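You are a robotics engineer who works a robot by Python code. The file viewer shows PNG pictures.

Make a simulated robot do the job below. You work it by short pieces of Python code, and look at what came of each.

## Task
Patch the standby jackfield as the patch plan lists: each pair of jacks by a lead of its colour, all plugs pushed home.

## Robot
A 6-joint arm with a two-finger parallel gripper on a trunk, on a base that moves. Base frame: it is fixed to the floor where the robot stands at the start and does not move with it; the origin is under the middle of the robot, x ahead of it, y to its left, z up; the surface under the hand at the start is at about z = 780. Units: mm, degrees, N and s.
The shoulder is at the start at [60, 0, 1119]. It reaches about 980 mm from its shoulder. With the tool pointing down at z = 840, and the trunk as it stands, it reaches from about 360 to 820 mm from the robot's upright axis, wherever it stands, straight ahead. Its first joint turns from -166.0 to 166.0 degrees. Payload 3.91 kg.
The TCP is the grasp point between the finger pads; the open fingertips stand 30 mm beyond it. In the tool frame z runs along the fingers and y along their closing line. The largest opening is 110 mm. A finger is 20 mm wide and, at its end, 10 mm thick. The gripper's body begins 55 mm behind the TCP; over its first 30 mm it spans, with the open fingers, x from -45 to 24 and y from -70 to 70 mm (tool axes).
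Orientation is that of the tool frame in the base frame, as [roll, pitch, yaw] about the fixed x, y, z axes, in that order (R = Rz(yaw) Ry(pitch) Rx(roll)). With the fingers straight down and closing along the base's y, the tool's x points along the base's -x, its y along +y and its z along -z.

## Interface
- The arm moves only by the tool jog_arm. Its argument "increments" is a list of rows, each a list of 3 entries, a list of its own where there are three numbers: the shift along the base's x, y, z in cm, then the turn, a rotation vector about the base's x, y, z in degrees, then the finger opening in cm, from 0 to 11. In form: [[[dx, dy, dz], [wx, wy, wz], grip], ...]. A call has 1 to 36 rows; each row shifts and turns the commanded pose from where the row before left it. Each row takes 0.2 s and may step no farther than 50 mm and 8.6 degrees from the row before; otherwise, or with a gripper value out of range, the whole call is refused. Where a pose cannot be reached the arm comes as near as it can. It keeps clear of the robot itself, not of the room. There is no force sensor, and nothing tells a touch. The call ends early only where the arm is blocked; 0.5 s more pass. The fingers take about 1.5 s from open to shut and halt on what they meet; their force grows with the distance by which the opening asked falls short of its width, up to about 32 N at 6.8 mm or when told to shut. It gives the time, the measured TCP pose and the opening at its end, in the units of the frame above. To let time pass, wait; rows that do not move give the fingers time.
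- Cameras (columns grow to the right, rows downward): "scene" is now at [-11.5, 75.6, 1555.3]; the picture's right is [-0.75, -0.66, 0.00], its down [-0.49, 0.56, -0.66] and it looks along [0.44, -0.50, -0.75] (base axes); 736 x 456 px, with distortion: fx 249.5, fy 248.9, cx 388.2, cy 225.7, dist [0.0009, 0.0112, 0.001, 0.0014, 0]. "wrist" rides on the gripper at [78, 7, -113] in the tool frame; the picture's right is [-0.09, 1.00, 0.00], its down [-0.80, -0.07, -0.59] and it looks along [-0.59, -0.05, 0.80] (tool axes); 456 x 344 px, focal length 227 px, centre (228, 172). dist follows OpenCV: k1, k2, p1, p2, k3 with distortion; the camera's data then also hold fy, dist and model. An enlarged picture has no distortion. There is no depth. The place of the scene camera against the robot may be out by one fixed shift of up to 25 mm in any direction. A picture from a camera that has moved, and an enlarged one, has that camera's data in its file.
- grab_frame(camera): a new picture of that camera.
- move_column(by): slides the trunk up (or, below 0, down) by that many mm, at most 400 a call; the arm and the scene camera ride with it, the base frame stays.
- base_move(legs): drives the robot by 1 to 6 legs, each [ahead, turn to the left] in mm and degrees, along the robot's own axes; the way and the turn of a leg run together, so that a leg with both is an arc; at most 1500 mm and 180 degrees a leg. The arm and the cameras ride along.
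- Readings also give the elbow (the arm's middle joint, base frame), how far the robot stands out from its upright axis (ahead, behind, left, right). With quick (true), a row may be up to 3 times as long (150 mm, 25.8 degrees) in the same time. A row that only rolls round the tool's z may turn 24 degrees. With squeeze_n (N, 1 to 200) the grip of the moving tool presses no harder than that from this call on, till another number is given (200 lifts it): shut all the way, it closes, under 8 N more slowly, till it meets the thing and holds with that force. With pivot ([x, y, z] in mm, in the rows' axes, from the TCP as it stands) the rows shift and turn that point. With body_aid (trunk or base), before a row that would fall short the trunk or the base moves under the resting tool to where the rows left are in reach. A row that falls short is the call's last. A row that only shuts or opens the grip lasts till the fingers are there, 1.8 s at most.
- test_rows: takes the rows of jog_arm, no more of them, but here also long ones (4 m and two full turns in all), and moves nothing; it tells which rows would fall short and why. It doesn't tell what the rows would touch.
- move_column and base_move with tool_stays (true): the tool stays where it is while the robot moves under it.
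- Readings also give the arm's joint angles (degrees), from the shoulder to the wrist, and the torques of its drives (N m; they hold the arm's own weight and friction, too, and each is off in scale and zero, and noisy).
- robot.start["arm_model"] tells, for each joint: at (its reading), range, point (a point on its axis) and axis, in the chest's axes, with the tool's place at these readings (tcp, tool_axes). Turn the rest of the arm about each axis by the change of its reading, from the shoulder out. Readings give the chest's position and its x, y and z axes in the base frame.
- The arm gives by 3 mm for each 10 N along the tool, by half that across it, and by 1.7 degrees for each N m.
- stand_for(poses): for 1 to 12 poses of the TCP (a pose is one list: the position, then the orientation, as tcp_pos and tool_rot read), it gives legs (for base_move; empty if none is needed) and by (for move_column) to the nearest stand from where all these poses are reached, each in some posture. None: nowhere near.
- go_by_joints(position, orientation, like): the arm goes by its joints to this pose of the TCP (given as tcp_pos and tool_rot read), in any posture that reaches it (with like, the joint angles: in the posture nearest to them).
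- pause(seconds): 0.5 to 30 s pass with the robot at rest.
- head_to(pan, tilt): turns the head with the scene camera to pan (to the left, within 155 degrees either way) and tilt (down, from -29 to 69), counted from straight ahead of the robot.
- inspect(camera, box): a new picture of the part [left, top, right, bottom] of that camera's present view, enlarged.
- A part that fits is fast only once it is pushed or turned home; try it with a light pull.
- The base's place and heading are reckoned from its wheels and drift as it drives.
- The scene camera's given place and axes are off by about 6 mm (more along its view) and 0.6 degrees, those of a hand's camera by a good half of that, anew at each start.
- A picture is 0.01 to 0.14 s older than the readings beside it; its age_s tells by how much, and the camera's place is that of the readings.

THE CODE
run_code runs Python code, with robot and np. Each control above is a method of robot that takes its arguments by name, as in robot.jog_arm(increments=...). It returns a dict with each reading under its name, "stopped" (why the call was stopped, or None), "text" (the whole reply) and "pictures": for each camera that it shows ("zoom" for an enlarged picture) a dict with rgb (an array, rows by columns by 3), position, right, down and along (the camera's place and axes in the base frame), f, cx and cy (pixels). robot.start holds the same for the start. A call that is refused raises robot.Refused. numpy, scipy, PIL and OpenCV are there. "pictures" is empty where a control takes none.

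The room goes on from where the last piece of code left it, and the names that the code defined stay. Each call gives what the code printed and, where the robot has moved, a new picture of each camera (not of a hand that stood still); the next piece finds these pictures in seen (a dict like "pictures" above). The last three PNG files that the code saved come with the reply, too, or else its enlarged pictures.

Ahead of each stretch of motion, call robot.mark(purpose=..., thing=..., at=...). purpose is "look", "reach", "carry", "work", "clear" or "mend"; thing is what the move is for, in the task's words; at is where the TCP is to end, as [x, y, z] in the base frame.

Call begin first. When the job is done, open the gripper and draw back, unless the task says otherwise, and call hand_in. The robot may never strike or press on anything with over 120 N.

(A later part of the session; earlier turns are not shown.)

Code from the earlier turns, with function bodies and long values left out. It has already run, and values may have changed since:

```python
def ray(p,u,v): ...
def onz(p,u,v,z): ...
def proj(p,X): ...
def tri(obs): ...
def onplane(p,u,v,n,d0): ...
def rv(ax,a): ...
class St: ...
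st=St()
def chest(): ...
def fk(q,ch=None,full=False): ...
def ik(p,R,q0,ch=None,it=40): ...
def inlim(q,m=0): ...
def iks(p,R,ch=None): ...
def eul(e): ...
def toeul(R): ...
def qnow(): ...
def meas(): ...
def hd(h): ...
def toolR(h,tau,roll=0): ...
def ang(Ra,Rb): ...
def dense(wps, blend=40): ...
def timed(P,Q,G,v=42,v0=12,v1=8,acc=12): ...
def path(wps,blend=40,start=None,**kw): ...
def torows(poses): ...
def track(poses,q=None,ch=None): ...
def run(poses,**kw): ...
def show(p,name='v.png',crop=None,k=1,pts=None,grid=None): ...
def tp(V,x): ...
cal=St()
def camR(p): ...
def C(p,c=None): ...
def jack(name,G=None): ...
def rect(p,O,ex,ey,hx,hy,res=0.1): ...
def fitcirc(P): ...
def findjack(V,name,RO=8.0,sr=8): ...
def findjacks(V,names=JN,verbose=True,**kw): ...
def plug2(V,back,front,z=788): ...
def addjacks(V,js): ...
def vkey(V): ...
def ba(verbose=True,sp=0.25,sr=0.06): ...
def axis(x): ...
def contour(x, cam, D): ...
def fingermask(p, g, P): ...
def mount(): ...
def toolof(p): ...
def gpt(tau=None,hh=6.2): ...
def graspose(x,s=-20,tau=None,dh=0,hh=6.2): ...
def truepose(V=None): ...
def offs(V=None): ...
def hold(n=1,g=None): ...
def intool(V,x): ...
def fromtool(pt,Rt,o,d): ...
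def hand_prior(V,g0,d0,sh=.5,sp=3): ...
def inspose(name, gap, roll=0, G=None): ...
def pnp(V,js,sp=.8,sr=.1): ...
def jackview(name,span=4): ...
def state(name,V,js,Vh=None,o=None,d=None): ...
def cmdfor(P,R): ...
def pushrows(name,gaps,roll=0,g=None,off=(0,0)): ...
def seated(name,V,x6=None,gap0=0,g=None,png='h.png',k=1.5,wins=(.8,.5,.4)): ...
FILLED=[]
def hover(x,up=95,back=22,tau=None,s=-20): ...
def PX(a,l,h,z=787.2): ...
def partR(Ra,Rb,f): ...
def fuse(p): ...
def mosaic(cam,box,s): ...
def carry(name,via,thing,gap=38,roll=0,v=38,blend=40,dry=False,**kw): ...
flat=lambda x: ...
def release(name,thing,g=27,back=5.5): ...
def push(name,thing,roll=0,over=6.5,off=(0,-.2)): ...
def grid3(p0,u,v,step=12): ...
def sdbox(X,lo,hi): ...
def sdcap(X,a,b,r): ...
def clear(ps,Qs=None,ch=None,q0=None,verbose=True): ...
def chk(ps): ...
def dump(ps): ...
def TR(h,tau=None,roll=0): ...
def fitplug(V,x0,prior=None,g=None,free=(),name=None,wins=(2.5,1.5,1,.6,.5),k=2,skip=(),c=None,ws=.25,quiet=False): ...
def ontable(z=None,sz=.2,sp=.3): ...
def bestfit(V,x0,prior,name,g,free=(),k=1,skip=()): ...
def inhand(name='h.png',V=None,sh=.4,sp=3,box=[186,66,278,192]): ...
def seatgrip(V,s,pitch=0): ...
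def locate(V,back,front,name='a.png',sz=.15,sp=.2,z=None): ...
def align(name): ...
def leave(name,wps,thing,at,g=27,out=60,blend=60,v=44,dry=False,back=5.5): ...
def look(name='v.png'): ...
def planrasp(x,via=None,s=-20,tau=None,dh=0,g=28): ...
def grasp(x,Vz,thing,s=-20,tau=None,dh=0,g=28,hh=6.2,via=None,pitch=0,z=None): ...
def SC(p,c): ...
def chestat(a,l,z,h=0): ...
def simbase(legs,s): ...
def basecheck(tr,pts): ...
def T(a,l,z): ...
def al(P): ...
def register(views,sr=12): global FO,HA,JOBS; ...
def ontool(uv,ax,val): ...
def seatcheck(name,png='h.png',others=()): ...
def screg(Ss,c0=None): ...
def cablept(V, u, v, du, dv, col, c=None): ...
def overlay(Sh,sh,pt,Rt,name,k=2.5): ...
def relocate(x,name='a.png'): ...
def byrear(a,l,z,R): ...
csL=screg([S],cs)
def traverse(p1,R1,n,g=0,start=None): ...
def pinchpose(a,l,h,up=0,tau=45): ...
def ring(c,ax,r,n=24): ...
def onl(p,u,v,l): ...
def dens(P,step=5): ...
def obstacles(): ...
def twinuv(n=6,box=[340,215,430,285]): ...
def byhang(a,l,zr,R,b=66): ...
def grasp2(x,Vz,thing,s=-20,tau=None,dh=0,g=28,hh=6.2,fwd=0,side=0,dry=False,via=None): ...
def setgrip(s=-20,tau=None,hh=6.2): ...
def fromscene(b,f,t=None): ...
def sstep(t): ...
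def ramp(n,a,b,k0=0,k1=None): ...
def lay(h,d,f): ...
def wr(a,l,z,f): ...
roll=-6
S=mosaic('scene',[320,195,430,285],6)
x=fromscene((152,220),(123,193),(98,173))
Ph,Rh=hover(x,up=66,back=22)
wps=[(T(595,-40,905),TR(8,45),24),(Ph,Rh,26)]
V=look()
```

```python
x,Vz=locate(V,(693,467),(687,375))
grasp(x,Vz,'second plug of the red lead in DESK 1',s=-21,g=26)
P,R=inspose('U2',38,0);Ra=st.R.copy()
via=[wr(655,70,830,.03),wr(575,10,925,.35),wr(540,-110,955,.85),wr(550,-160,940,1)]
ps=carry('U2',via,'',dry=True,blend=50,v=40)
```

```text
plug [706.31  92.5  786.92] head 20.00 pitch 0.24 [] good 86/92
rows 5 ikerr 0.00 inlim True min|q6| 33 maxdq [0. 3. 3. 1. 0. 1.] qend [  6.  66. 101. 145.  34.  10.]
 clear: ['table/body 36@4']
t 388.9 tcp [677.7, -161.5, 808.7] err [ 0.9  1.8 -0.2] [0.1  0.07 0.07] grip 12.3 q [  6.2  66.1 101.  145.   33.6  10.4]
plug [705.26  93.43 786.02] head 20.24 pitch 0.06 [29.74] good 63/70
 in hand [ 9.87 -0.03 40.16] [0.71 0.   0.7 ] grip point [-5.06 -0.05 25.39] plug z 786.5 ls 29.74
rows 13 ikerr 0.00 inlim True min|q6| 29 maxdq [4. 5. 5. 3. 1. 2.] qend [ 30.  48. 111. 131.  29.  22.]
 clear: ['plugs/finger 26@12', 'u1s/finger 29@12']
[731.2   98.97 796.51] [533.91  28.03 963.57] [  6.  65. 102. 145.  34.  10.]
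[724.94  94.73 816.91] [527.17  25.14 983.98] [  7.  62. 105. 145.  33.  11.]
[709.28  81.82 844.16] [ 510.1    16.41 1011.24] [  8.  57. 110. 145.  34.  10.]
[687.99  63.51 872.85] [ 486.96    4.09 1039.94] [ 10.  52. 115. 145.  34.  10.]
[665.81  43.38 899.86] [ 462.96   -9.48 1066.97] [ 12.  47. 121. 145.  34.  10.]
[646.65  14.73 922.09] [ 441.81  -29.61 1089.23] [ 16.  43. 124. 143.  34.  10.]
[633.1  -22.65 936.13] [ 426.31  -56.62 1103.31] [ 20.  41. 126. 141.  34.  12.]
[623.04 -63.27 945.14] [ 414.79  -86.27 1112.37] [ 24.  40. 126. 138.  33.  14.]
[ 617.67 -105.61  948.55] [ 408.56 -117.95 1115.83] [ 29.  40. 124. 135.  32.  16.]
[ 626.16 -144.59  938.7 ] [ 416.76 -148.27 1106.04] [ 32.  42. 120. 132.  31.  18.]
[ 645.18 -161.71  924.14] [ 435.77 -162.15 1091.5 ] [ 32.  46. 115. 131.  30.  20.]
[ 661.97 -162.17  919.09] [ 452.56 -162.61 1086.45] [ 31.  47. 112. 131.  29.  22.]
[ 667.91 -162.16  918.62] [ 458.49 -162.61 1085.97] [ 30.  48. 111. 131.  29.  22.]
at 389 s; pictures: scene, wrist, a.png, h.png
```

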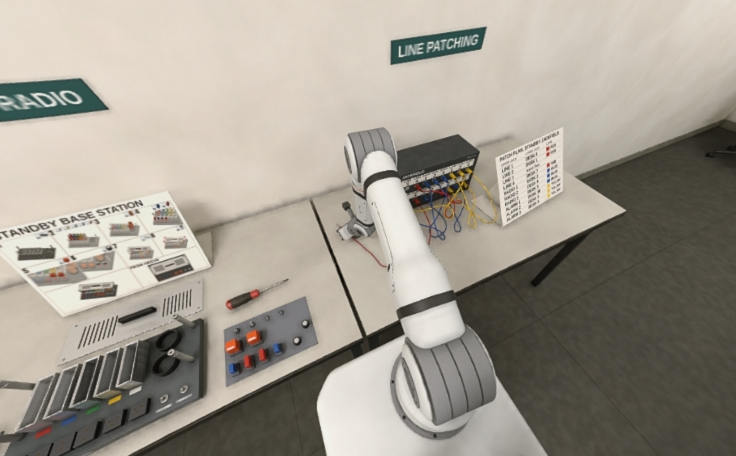

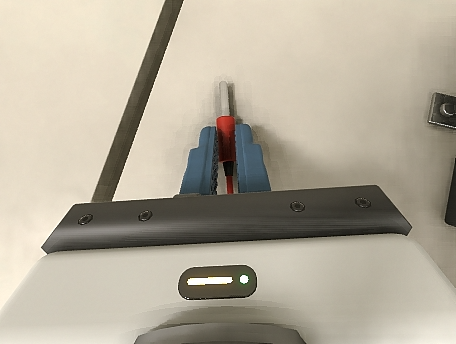

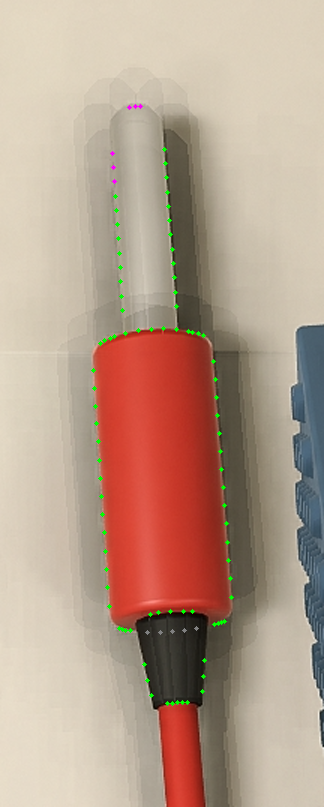

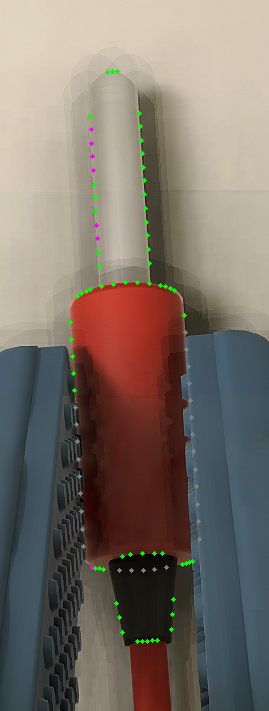

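```python
carry('U2',via,'red plug to LINE 2',blend=50,v=40)
align('U2');V=look()
```

```text
rows 13 ikerr 0.00 inlim True min|q6| 29 maxdq [4. 5. 5. 3. 1. 2.] qend [ 30.  48. 111. 131.  29.  22.]
 clear: ['plugs/finger 26@12', 'u1s/finger 29@12']
t 391.9 tcp [527.3, -362.5, 939.0] err [-0.1  1.6 -1.7] [-0.    0.2   0.11] grip 12.4 q [ 30.3  47.9 111.7 131.1  28.8  21.9]
plug [ 637.47 -159.32  916.44] head 0.44 pitch 0.85 [] good 66/69
 in hand: front [10.01 -0.12 40.12] tilt 46.23 yaw -0.07 change of tip [ 0.48 -0.16 -0.38]
 pnp n 2 shift [-0.48 -1.22  1.24] turn [ 0.    0.03 -0.01] rms 0.08
 jacks ['U2', 'U3']
 tip vs jack (in,left,up) [-8.49  2.36 -0.19] front [-38.48   2.16  -0.63] axis yaw 0.38 pitch 0.85 true-cmd [-0.96  1.33 -1.02] [0.01 0.07 0.24]
at 392 s; pictures: scene, wrist, h.png, v.png
```

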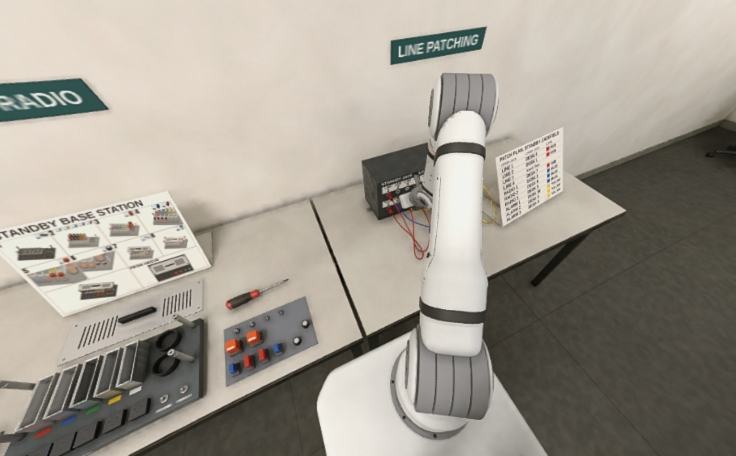

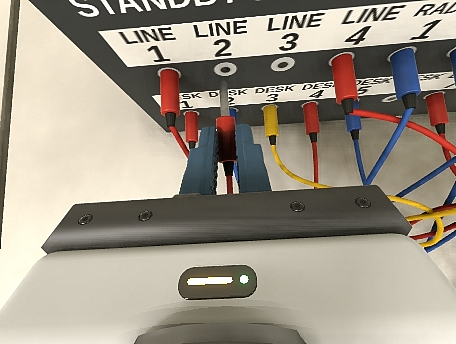

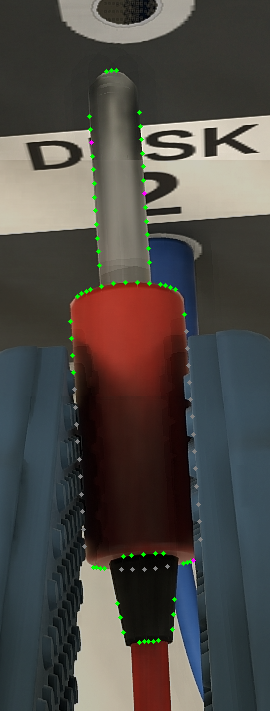

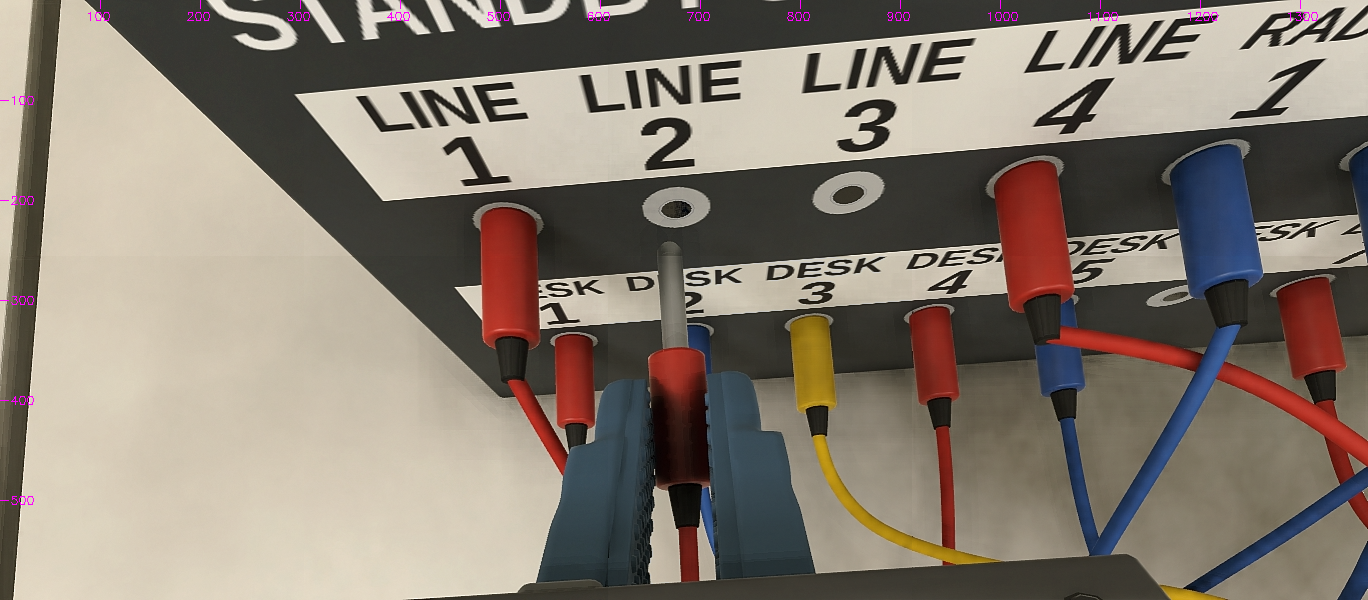

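```python
V=push('U2','push red plug into LINE 2',over=8.5)
for n in ('U1','U2','U4','U5'): seated(n,V,None,gap0=-.5,g=st.r['grip_width'],png=None,wins=(1.5,.8,.5,.4))
show(V,'v.png',k=0.6,grid=200)
```

```text
t 394.2 tcp [564.0, -376.0, 941.6] err [-7.1  6.4 -0. ] [ 0.24  0.59 -0.14] grip 12.4 q [ 27.8  50.1 104.3 125.8  23.2  30.9]
 pnp n 1 shift [-0.29 -2.02  0.2 ] turn [-0.    0.02  0.01] rms 0.01
plug [ 676.03 -162.62  918.3 ] head -0.26 pitch 0.19 [] good 43/43
  U2 GAP -0.55 by hand -0.47 ['U3'] true-cmd [-8.81  1.66 -0.27] torques [-5.02, -26.25, 0.35, -12.85, 0.64, 2.86, 0.07]
plug [ 676.2  -117.97  918.35] head -0.86 pitch 1.81 [] good 52/54
  U1 gap -0.76 left/up [1.84 0.03]
plug [ 676.68 -162.51  918.43] head -2.93 pitch 3.49 [] good 42/51
  U2 gap -1.19 left/up [0.22 0.12]
plug [ 676.84 -248.76  918.56] head 0.45 pitch 4.55 [] good 39/65
  U4 gap -1.26 left/up [-0.17  0.24]
plug [ 677.18 -292.13  918.46] head 2.58 pitch 3.10 [] good 27/62
  U5 gap -1.55 left/up [-0.61  0.14]
at 394 s; pictures: scene, wrist, h.png, v.png
```

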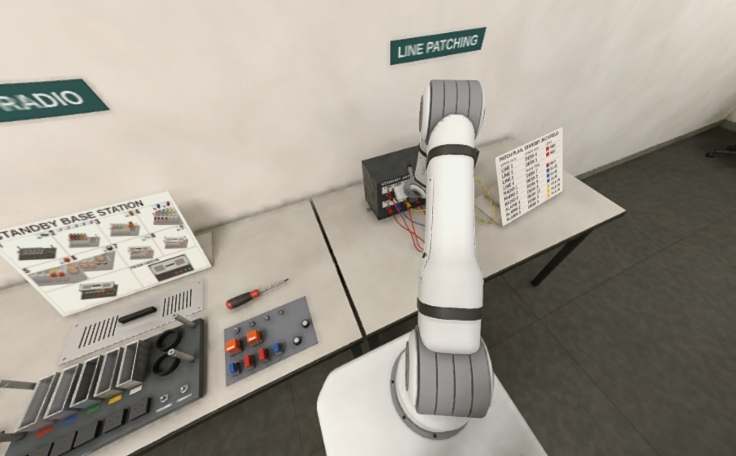

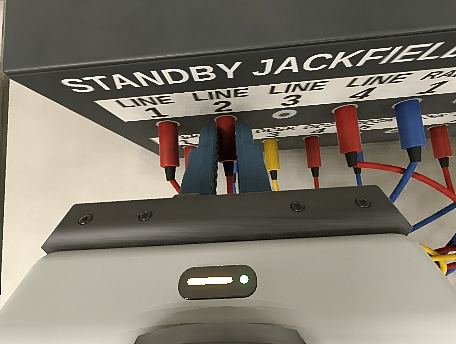

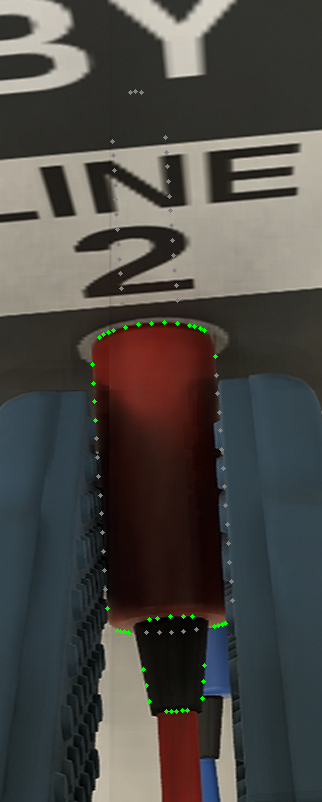

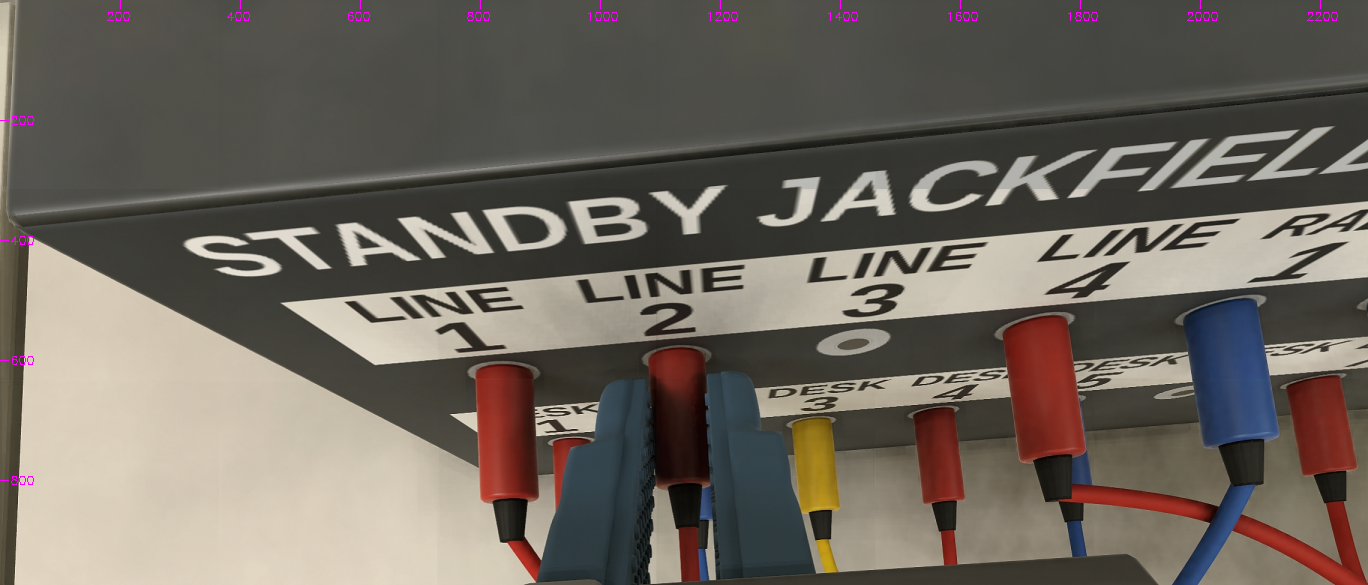

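```python
FILLED.append('U2');EXTRA={}
Pf=T(480,-305,1035);Rf=TR(0,45)
rel,s0=release('U2','',26,8.5)
ps=rel+path([(s0[0]-70*s0[1][:,2],s0[1],28),(Pf,Rf,80)],start=s0,blend=60,v=44,v0=10);chk(ps)
robot.mark(purpose='clear',thing='plug in LINE 2 and the jackfield',at=list(Pf))
r=run(ps+[(Pf,Rf,80)])
V=mosaic('wrist',[0,0,456,200],6);show(V,'v.png',k=.55)
S=mosaic('scene',[340,120,580,300],5);show(S,'s.png',k=1.1)
```

```text
rows 11 ikerr 0.00 inlim True min|q6| 24 maxdq [5. 4. 3. 7. 2. 4.] qend [ 52.  37. 112.  90.  34.  47.]
 clear: ['plugs/finger -8@0', 'box/finger 8@1']
t 397.6 tcp [364.4, -452.2, 1035.7] err [1.9 2.5 0.3] [-0.3   0.   -0.08] grip 79.8 q [ 52.3  36.2 113.   90.9  34.2  46. ]
at 398 s; pictures: scene, wrist, v.png, s.png
```

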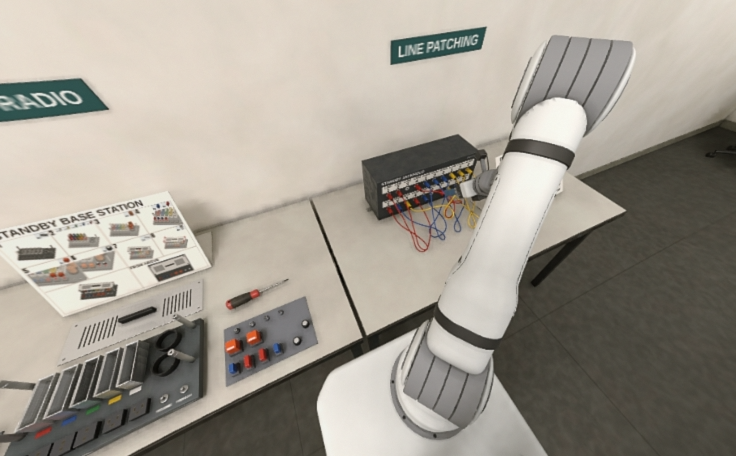

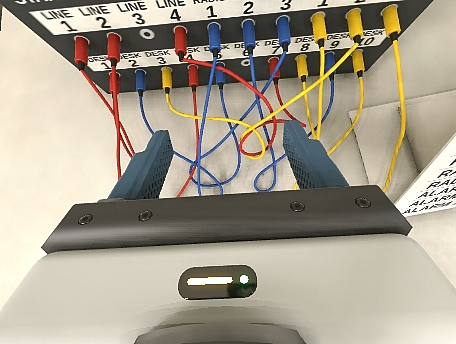

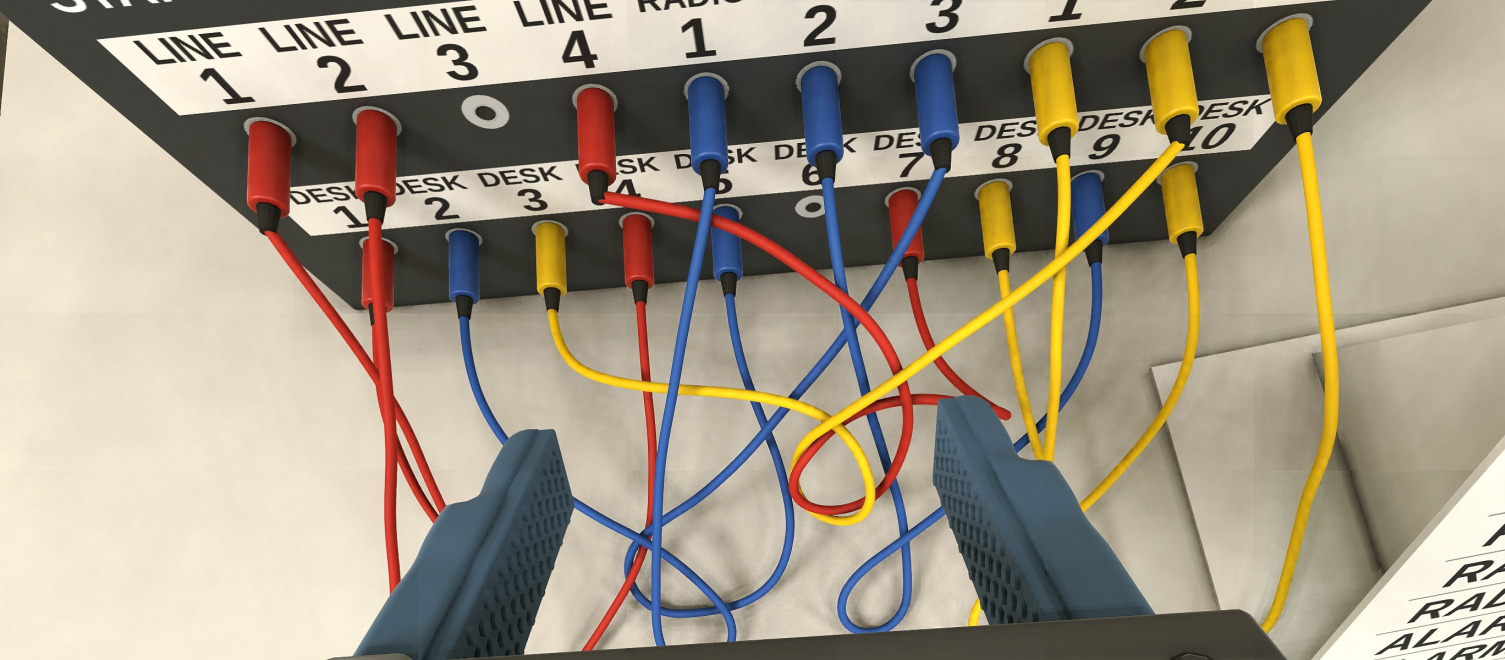

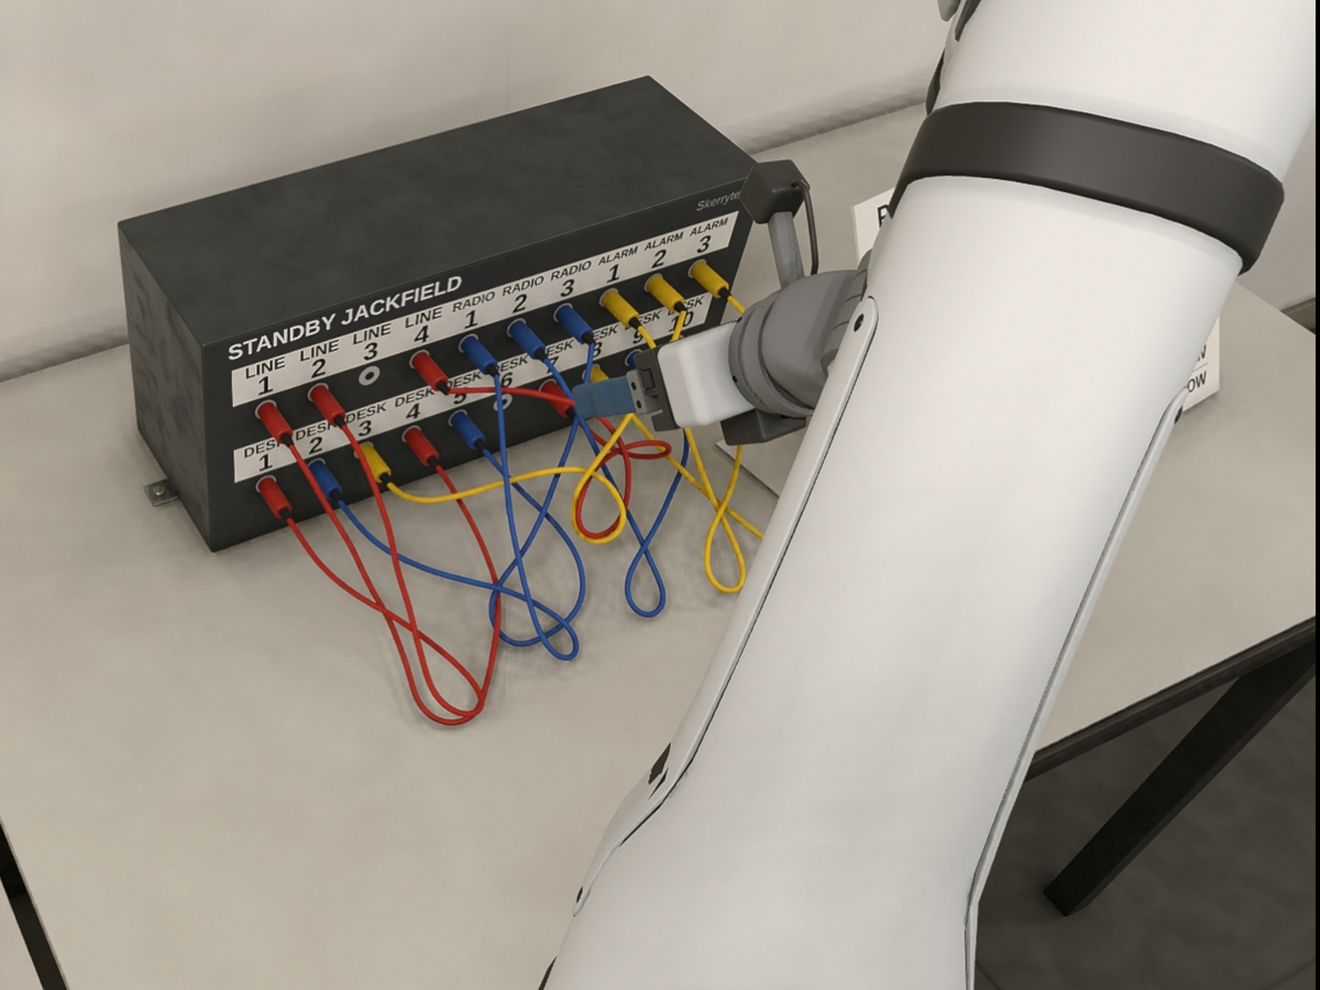

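```python
import io,contextlib
js=findjacks(V,['U3','D6'],RO=8.45,sr=7,verbose=False);x6=pnp(V,js,sp=3)
a_=hd(cal.G[3]);res={}
for n in sorted(FILLED,key=lambda n:(n[0]!='U',int(n[1:]))):
    with contextlib.redirect_stdout(io.StringIO()) as f: xx=seated(n,V,x6,gap0=-.5,png=None,wins=(1.3,.8,.6,.5))
    res[n]=(jack(n)-xx[:3])@a_;print(n,'gap %.2f'%res[n],f.getvalue().split('good')[1].split()[0])
print('card foot corner',al(onz(C(V,cal.c+x6),1152/.55,367/.55,783)))
show(V,'a.png',crop=[400,0,1500,620],k=1.3);show(V,'b.png',crop=[1400,0,2500,620],k=1.3)
```

```text
pnp n 2 shift [-0.44 -1.24  1.19] turn [ 0.02  0.04 -0.02] rms 0.09
U1 gap -0.68 61/64
U2 gap -0.66 60/65
U4 gap -0.55 61/65
U5 gap -0.55 55/65
U6 gap -0.12 62/65
U7 gap -0.32 60/63
U8 gap -0.27 63/65
U9 gap -0.25 60/64
U10 gap -0.13 63/65
D1 gap -0.41 55/63
D2 gap -0.60 65/65
D3 gap -0.62 65/65
D4 gap -0.38 65/65
D5 gap -0.34 63/64
D7 gap -0.20 62/63
D8 gap -0.28 65/65
D9 gap -0.25 61/65
D10 gap -0.21 65/65
card foot corner [ 604.02 -511.46  782.57]
at 398 s; pictures: a.png, b.png
```

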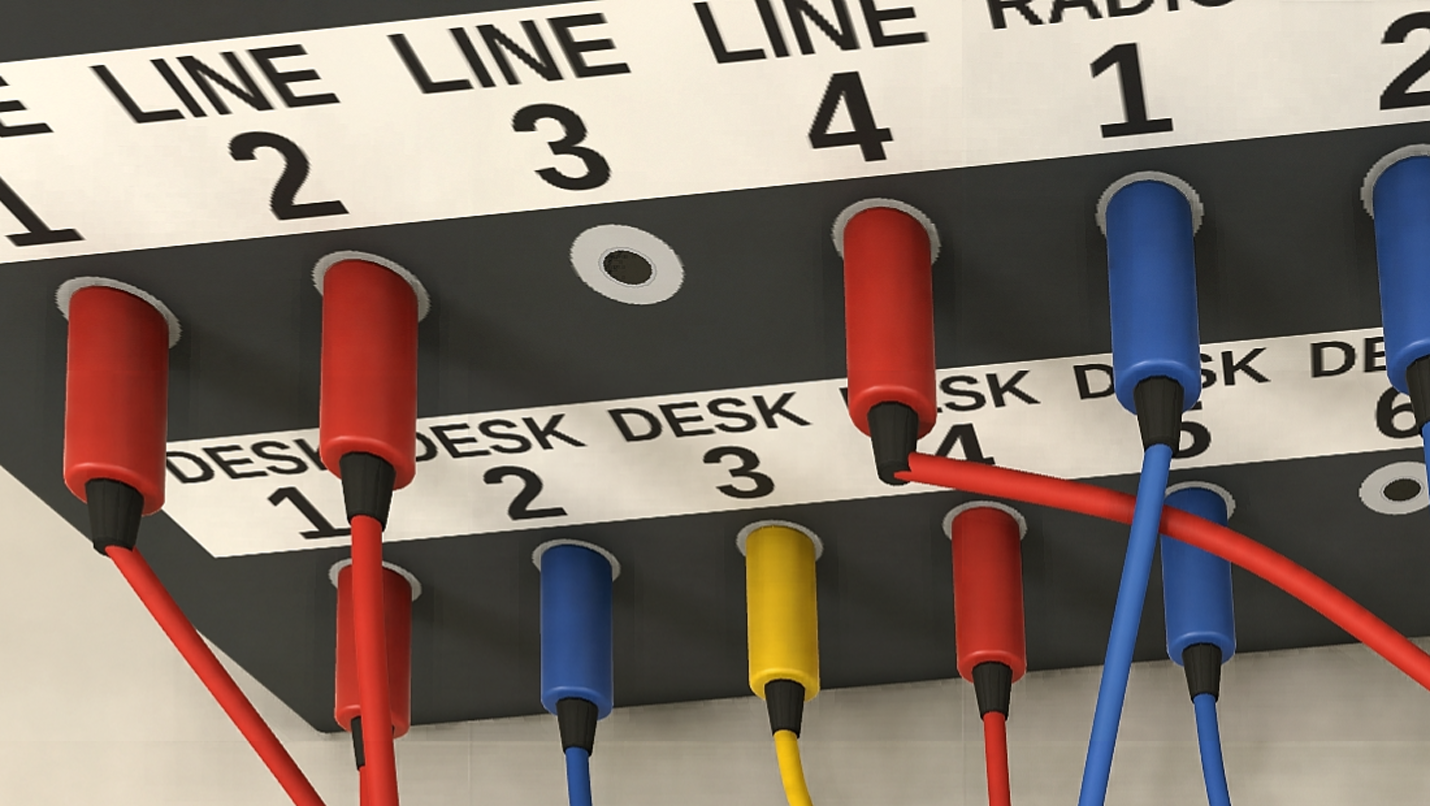

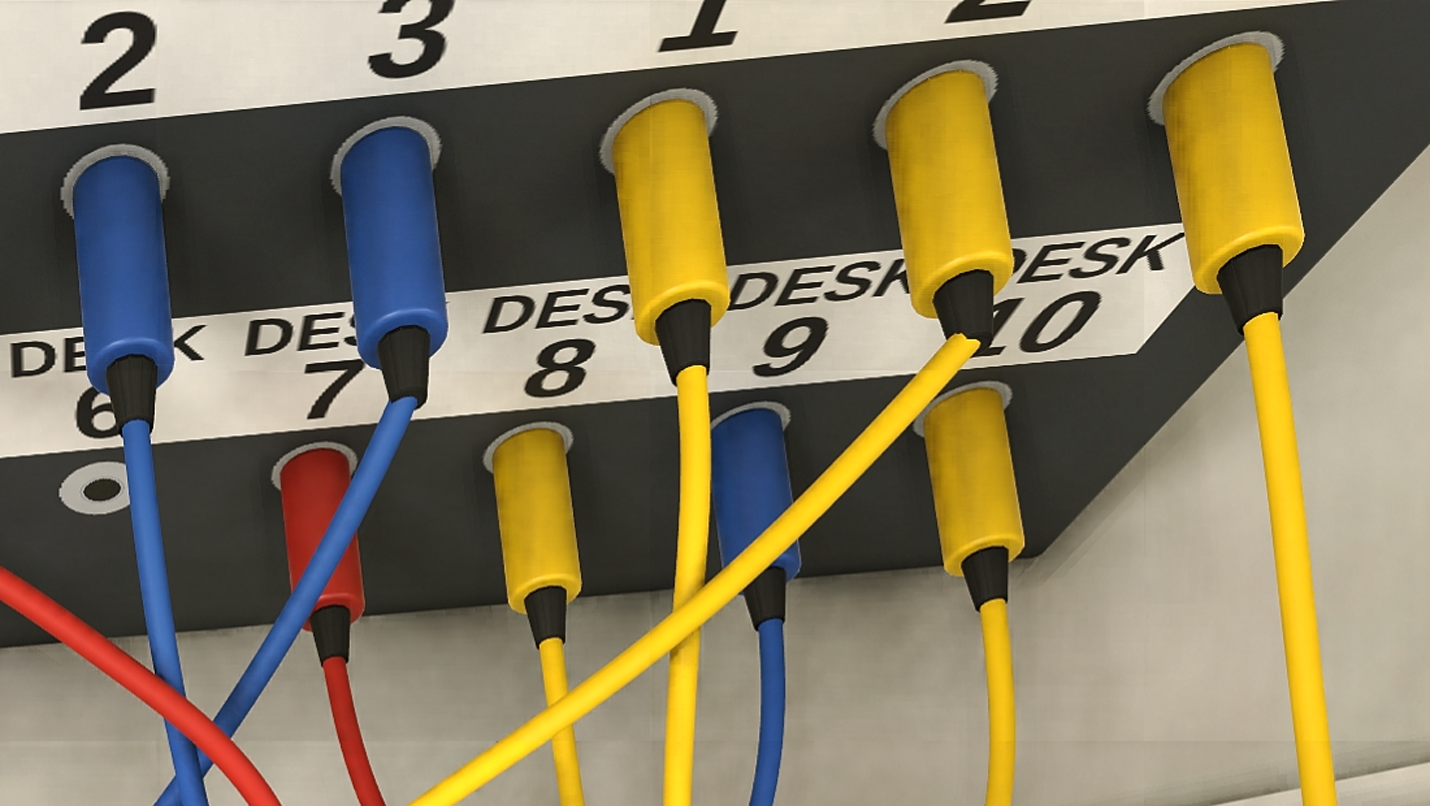

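Request:
hand_in()

```text
Handed in.
```

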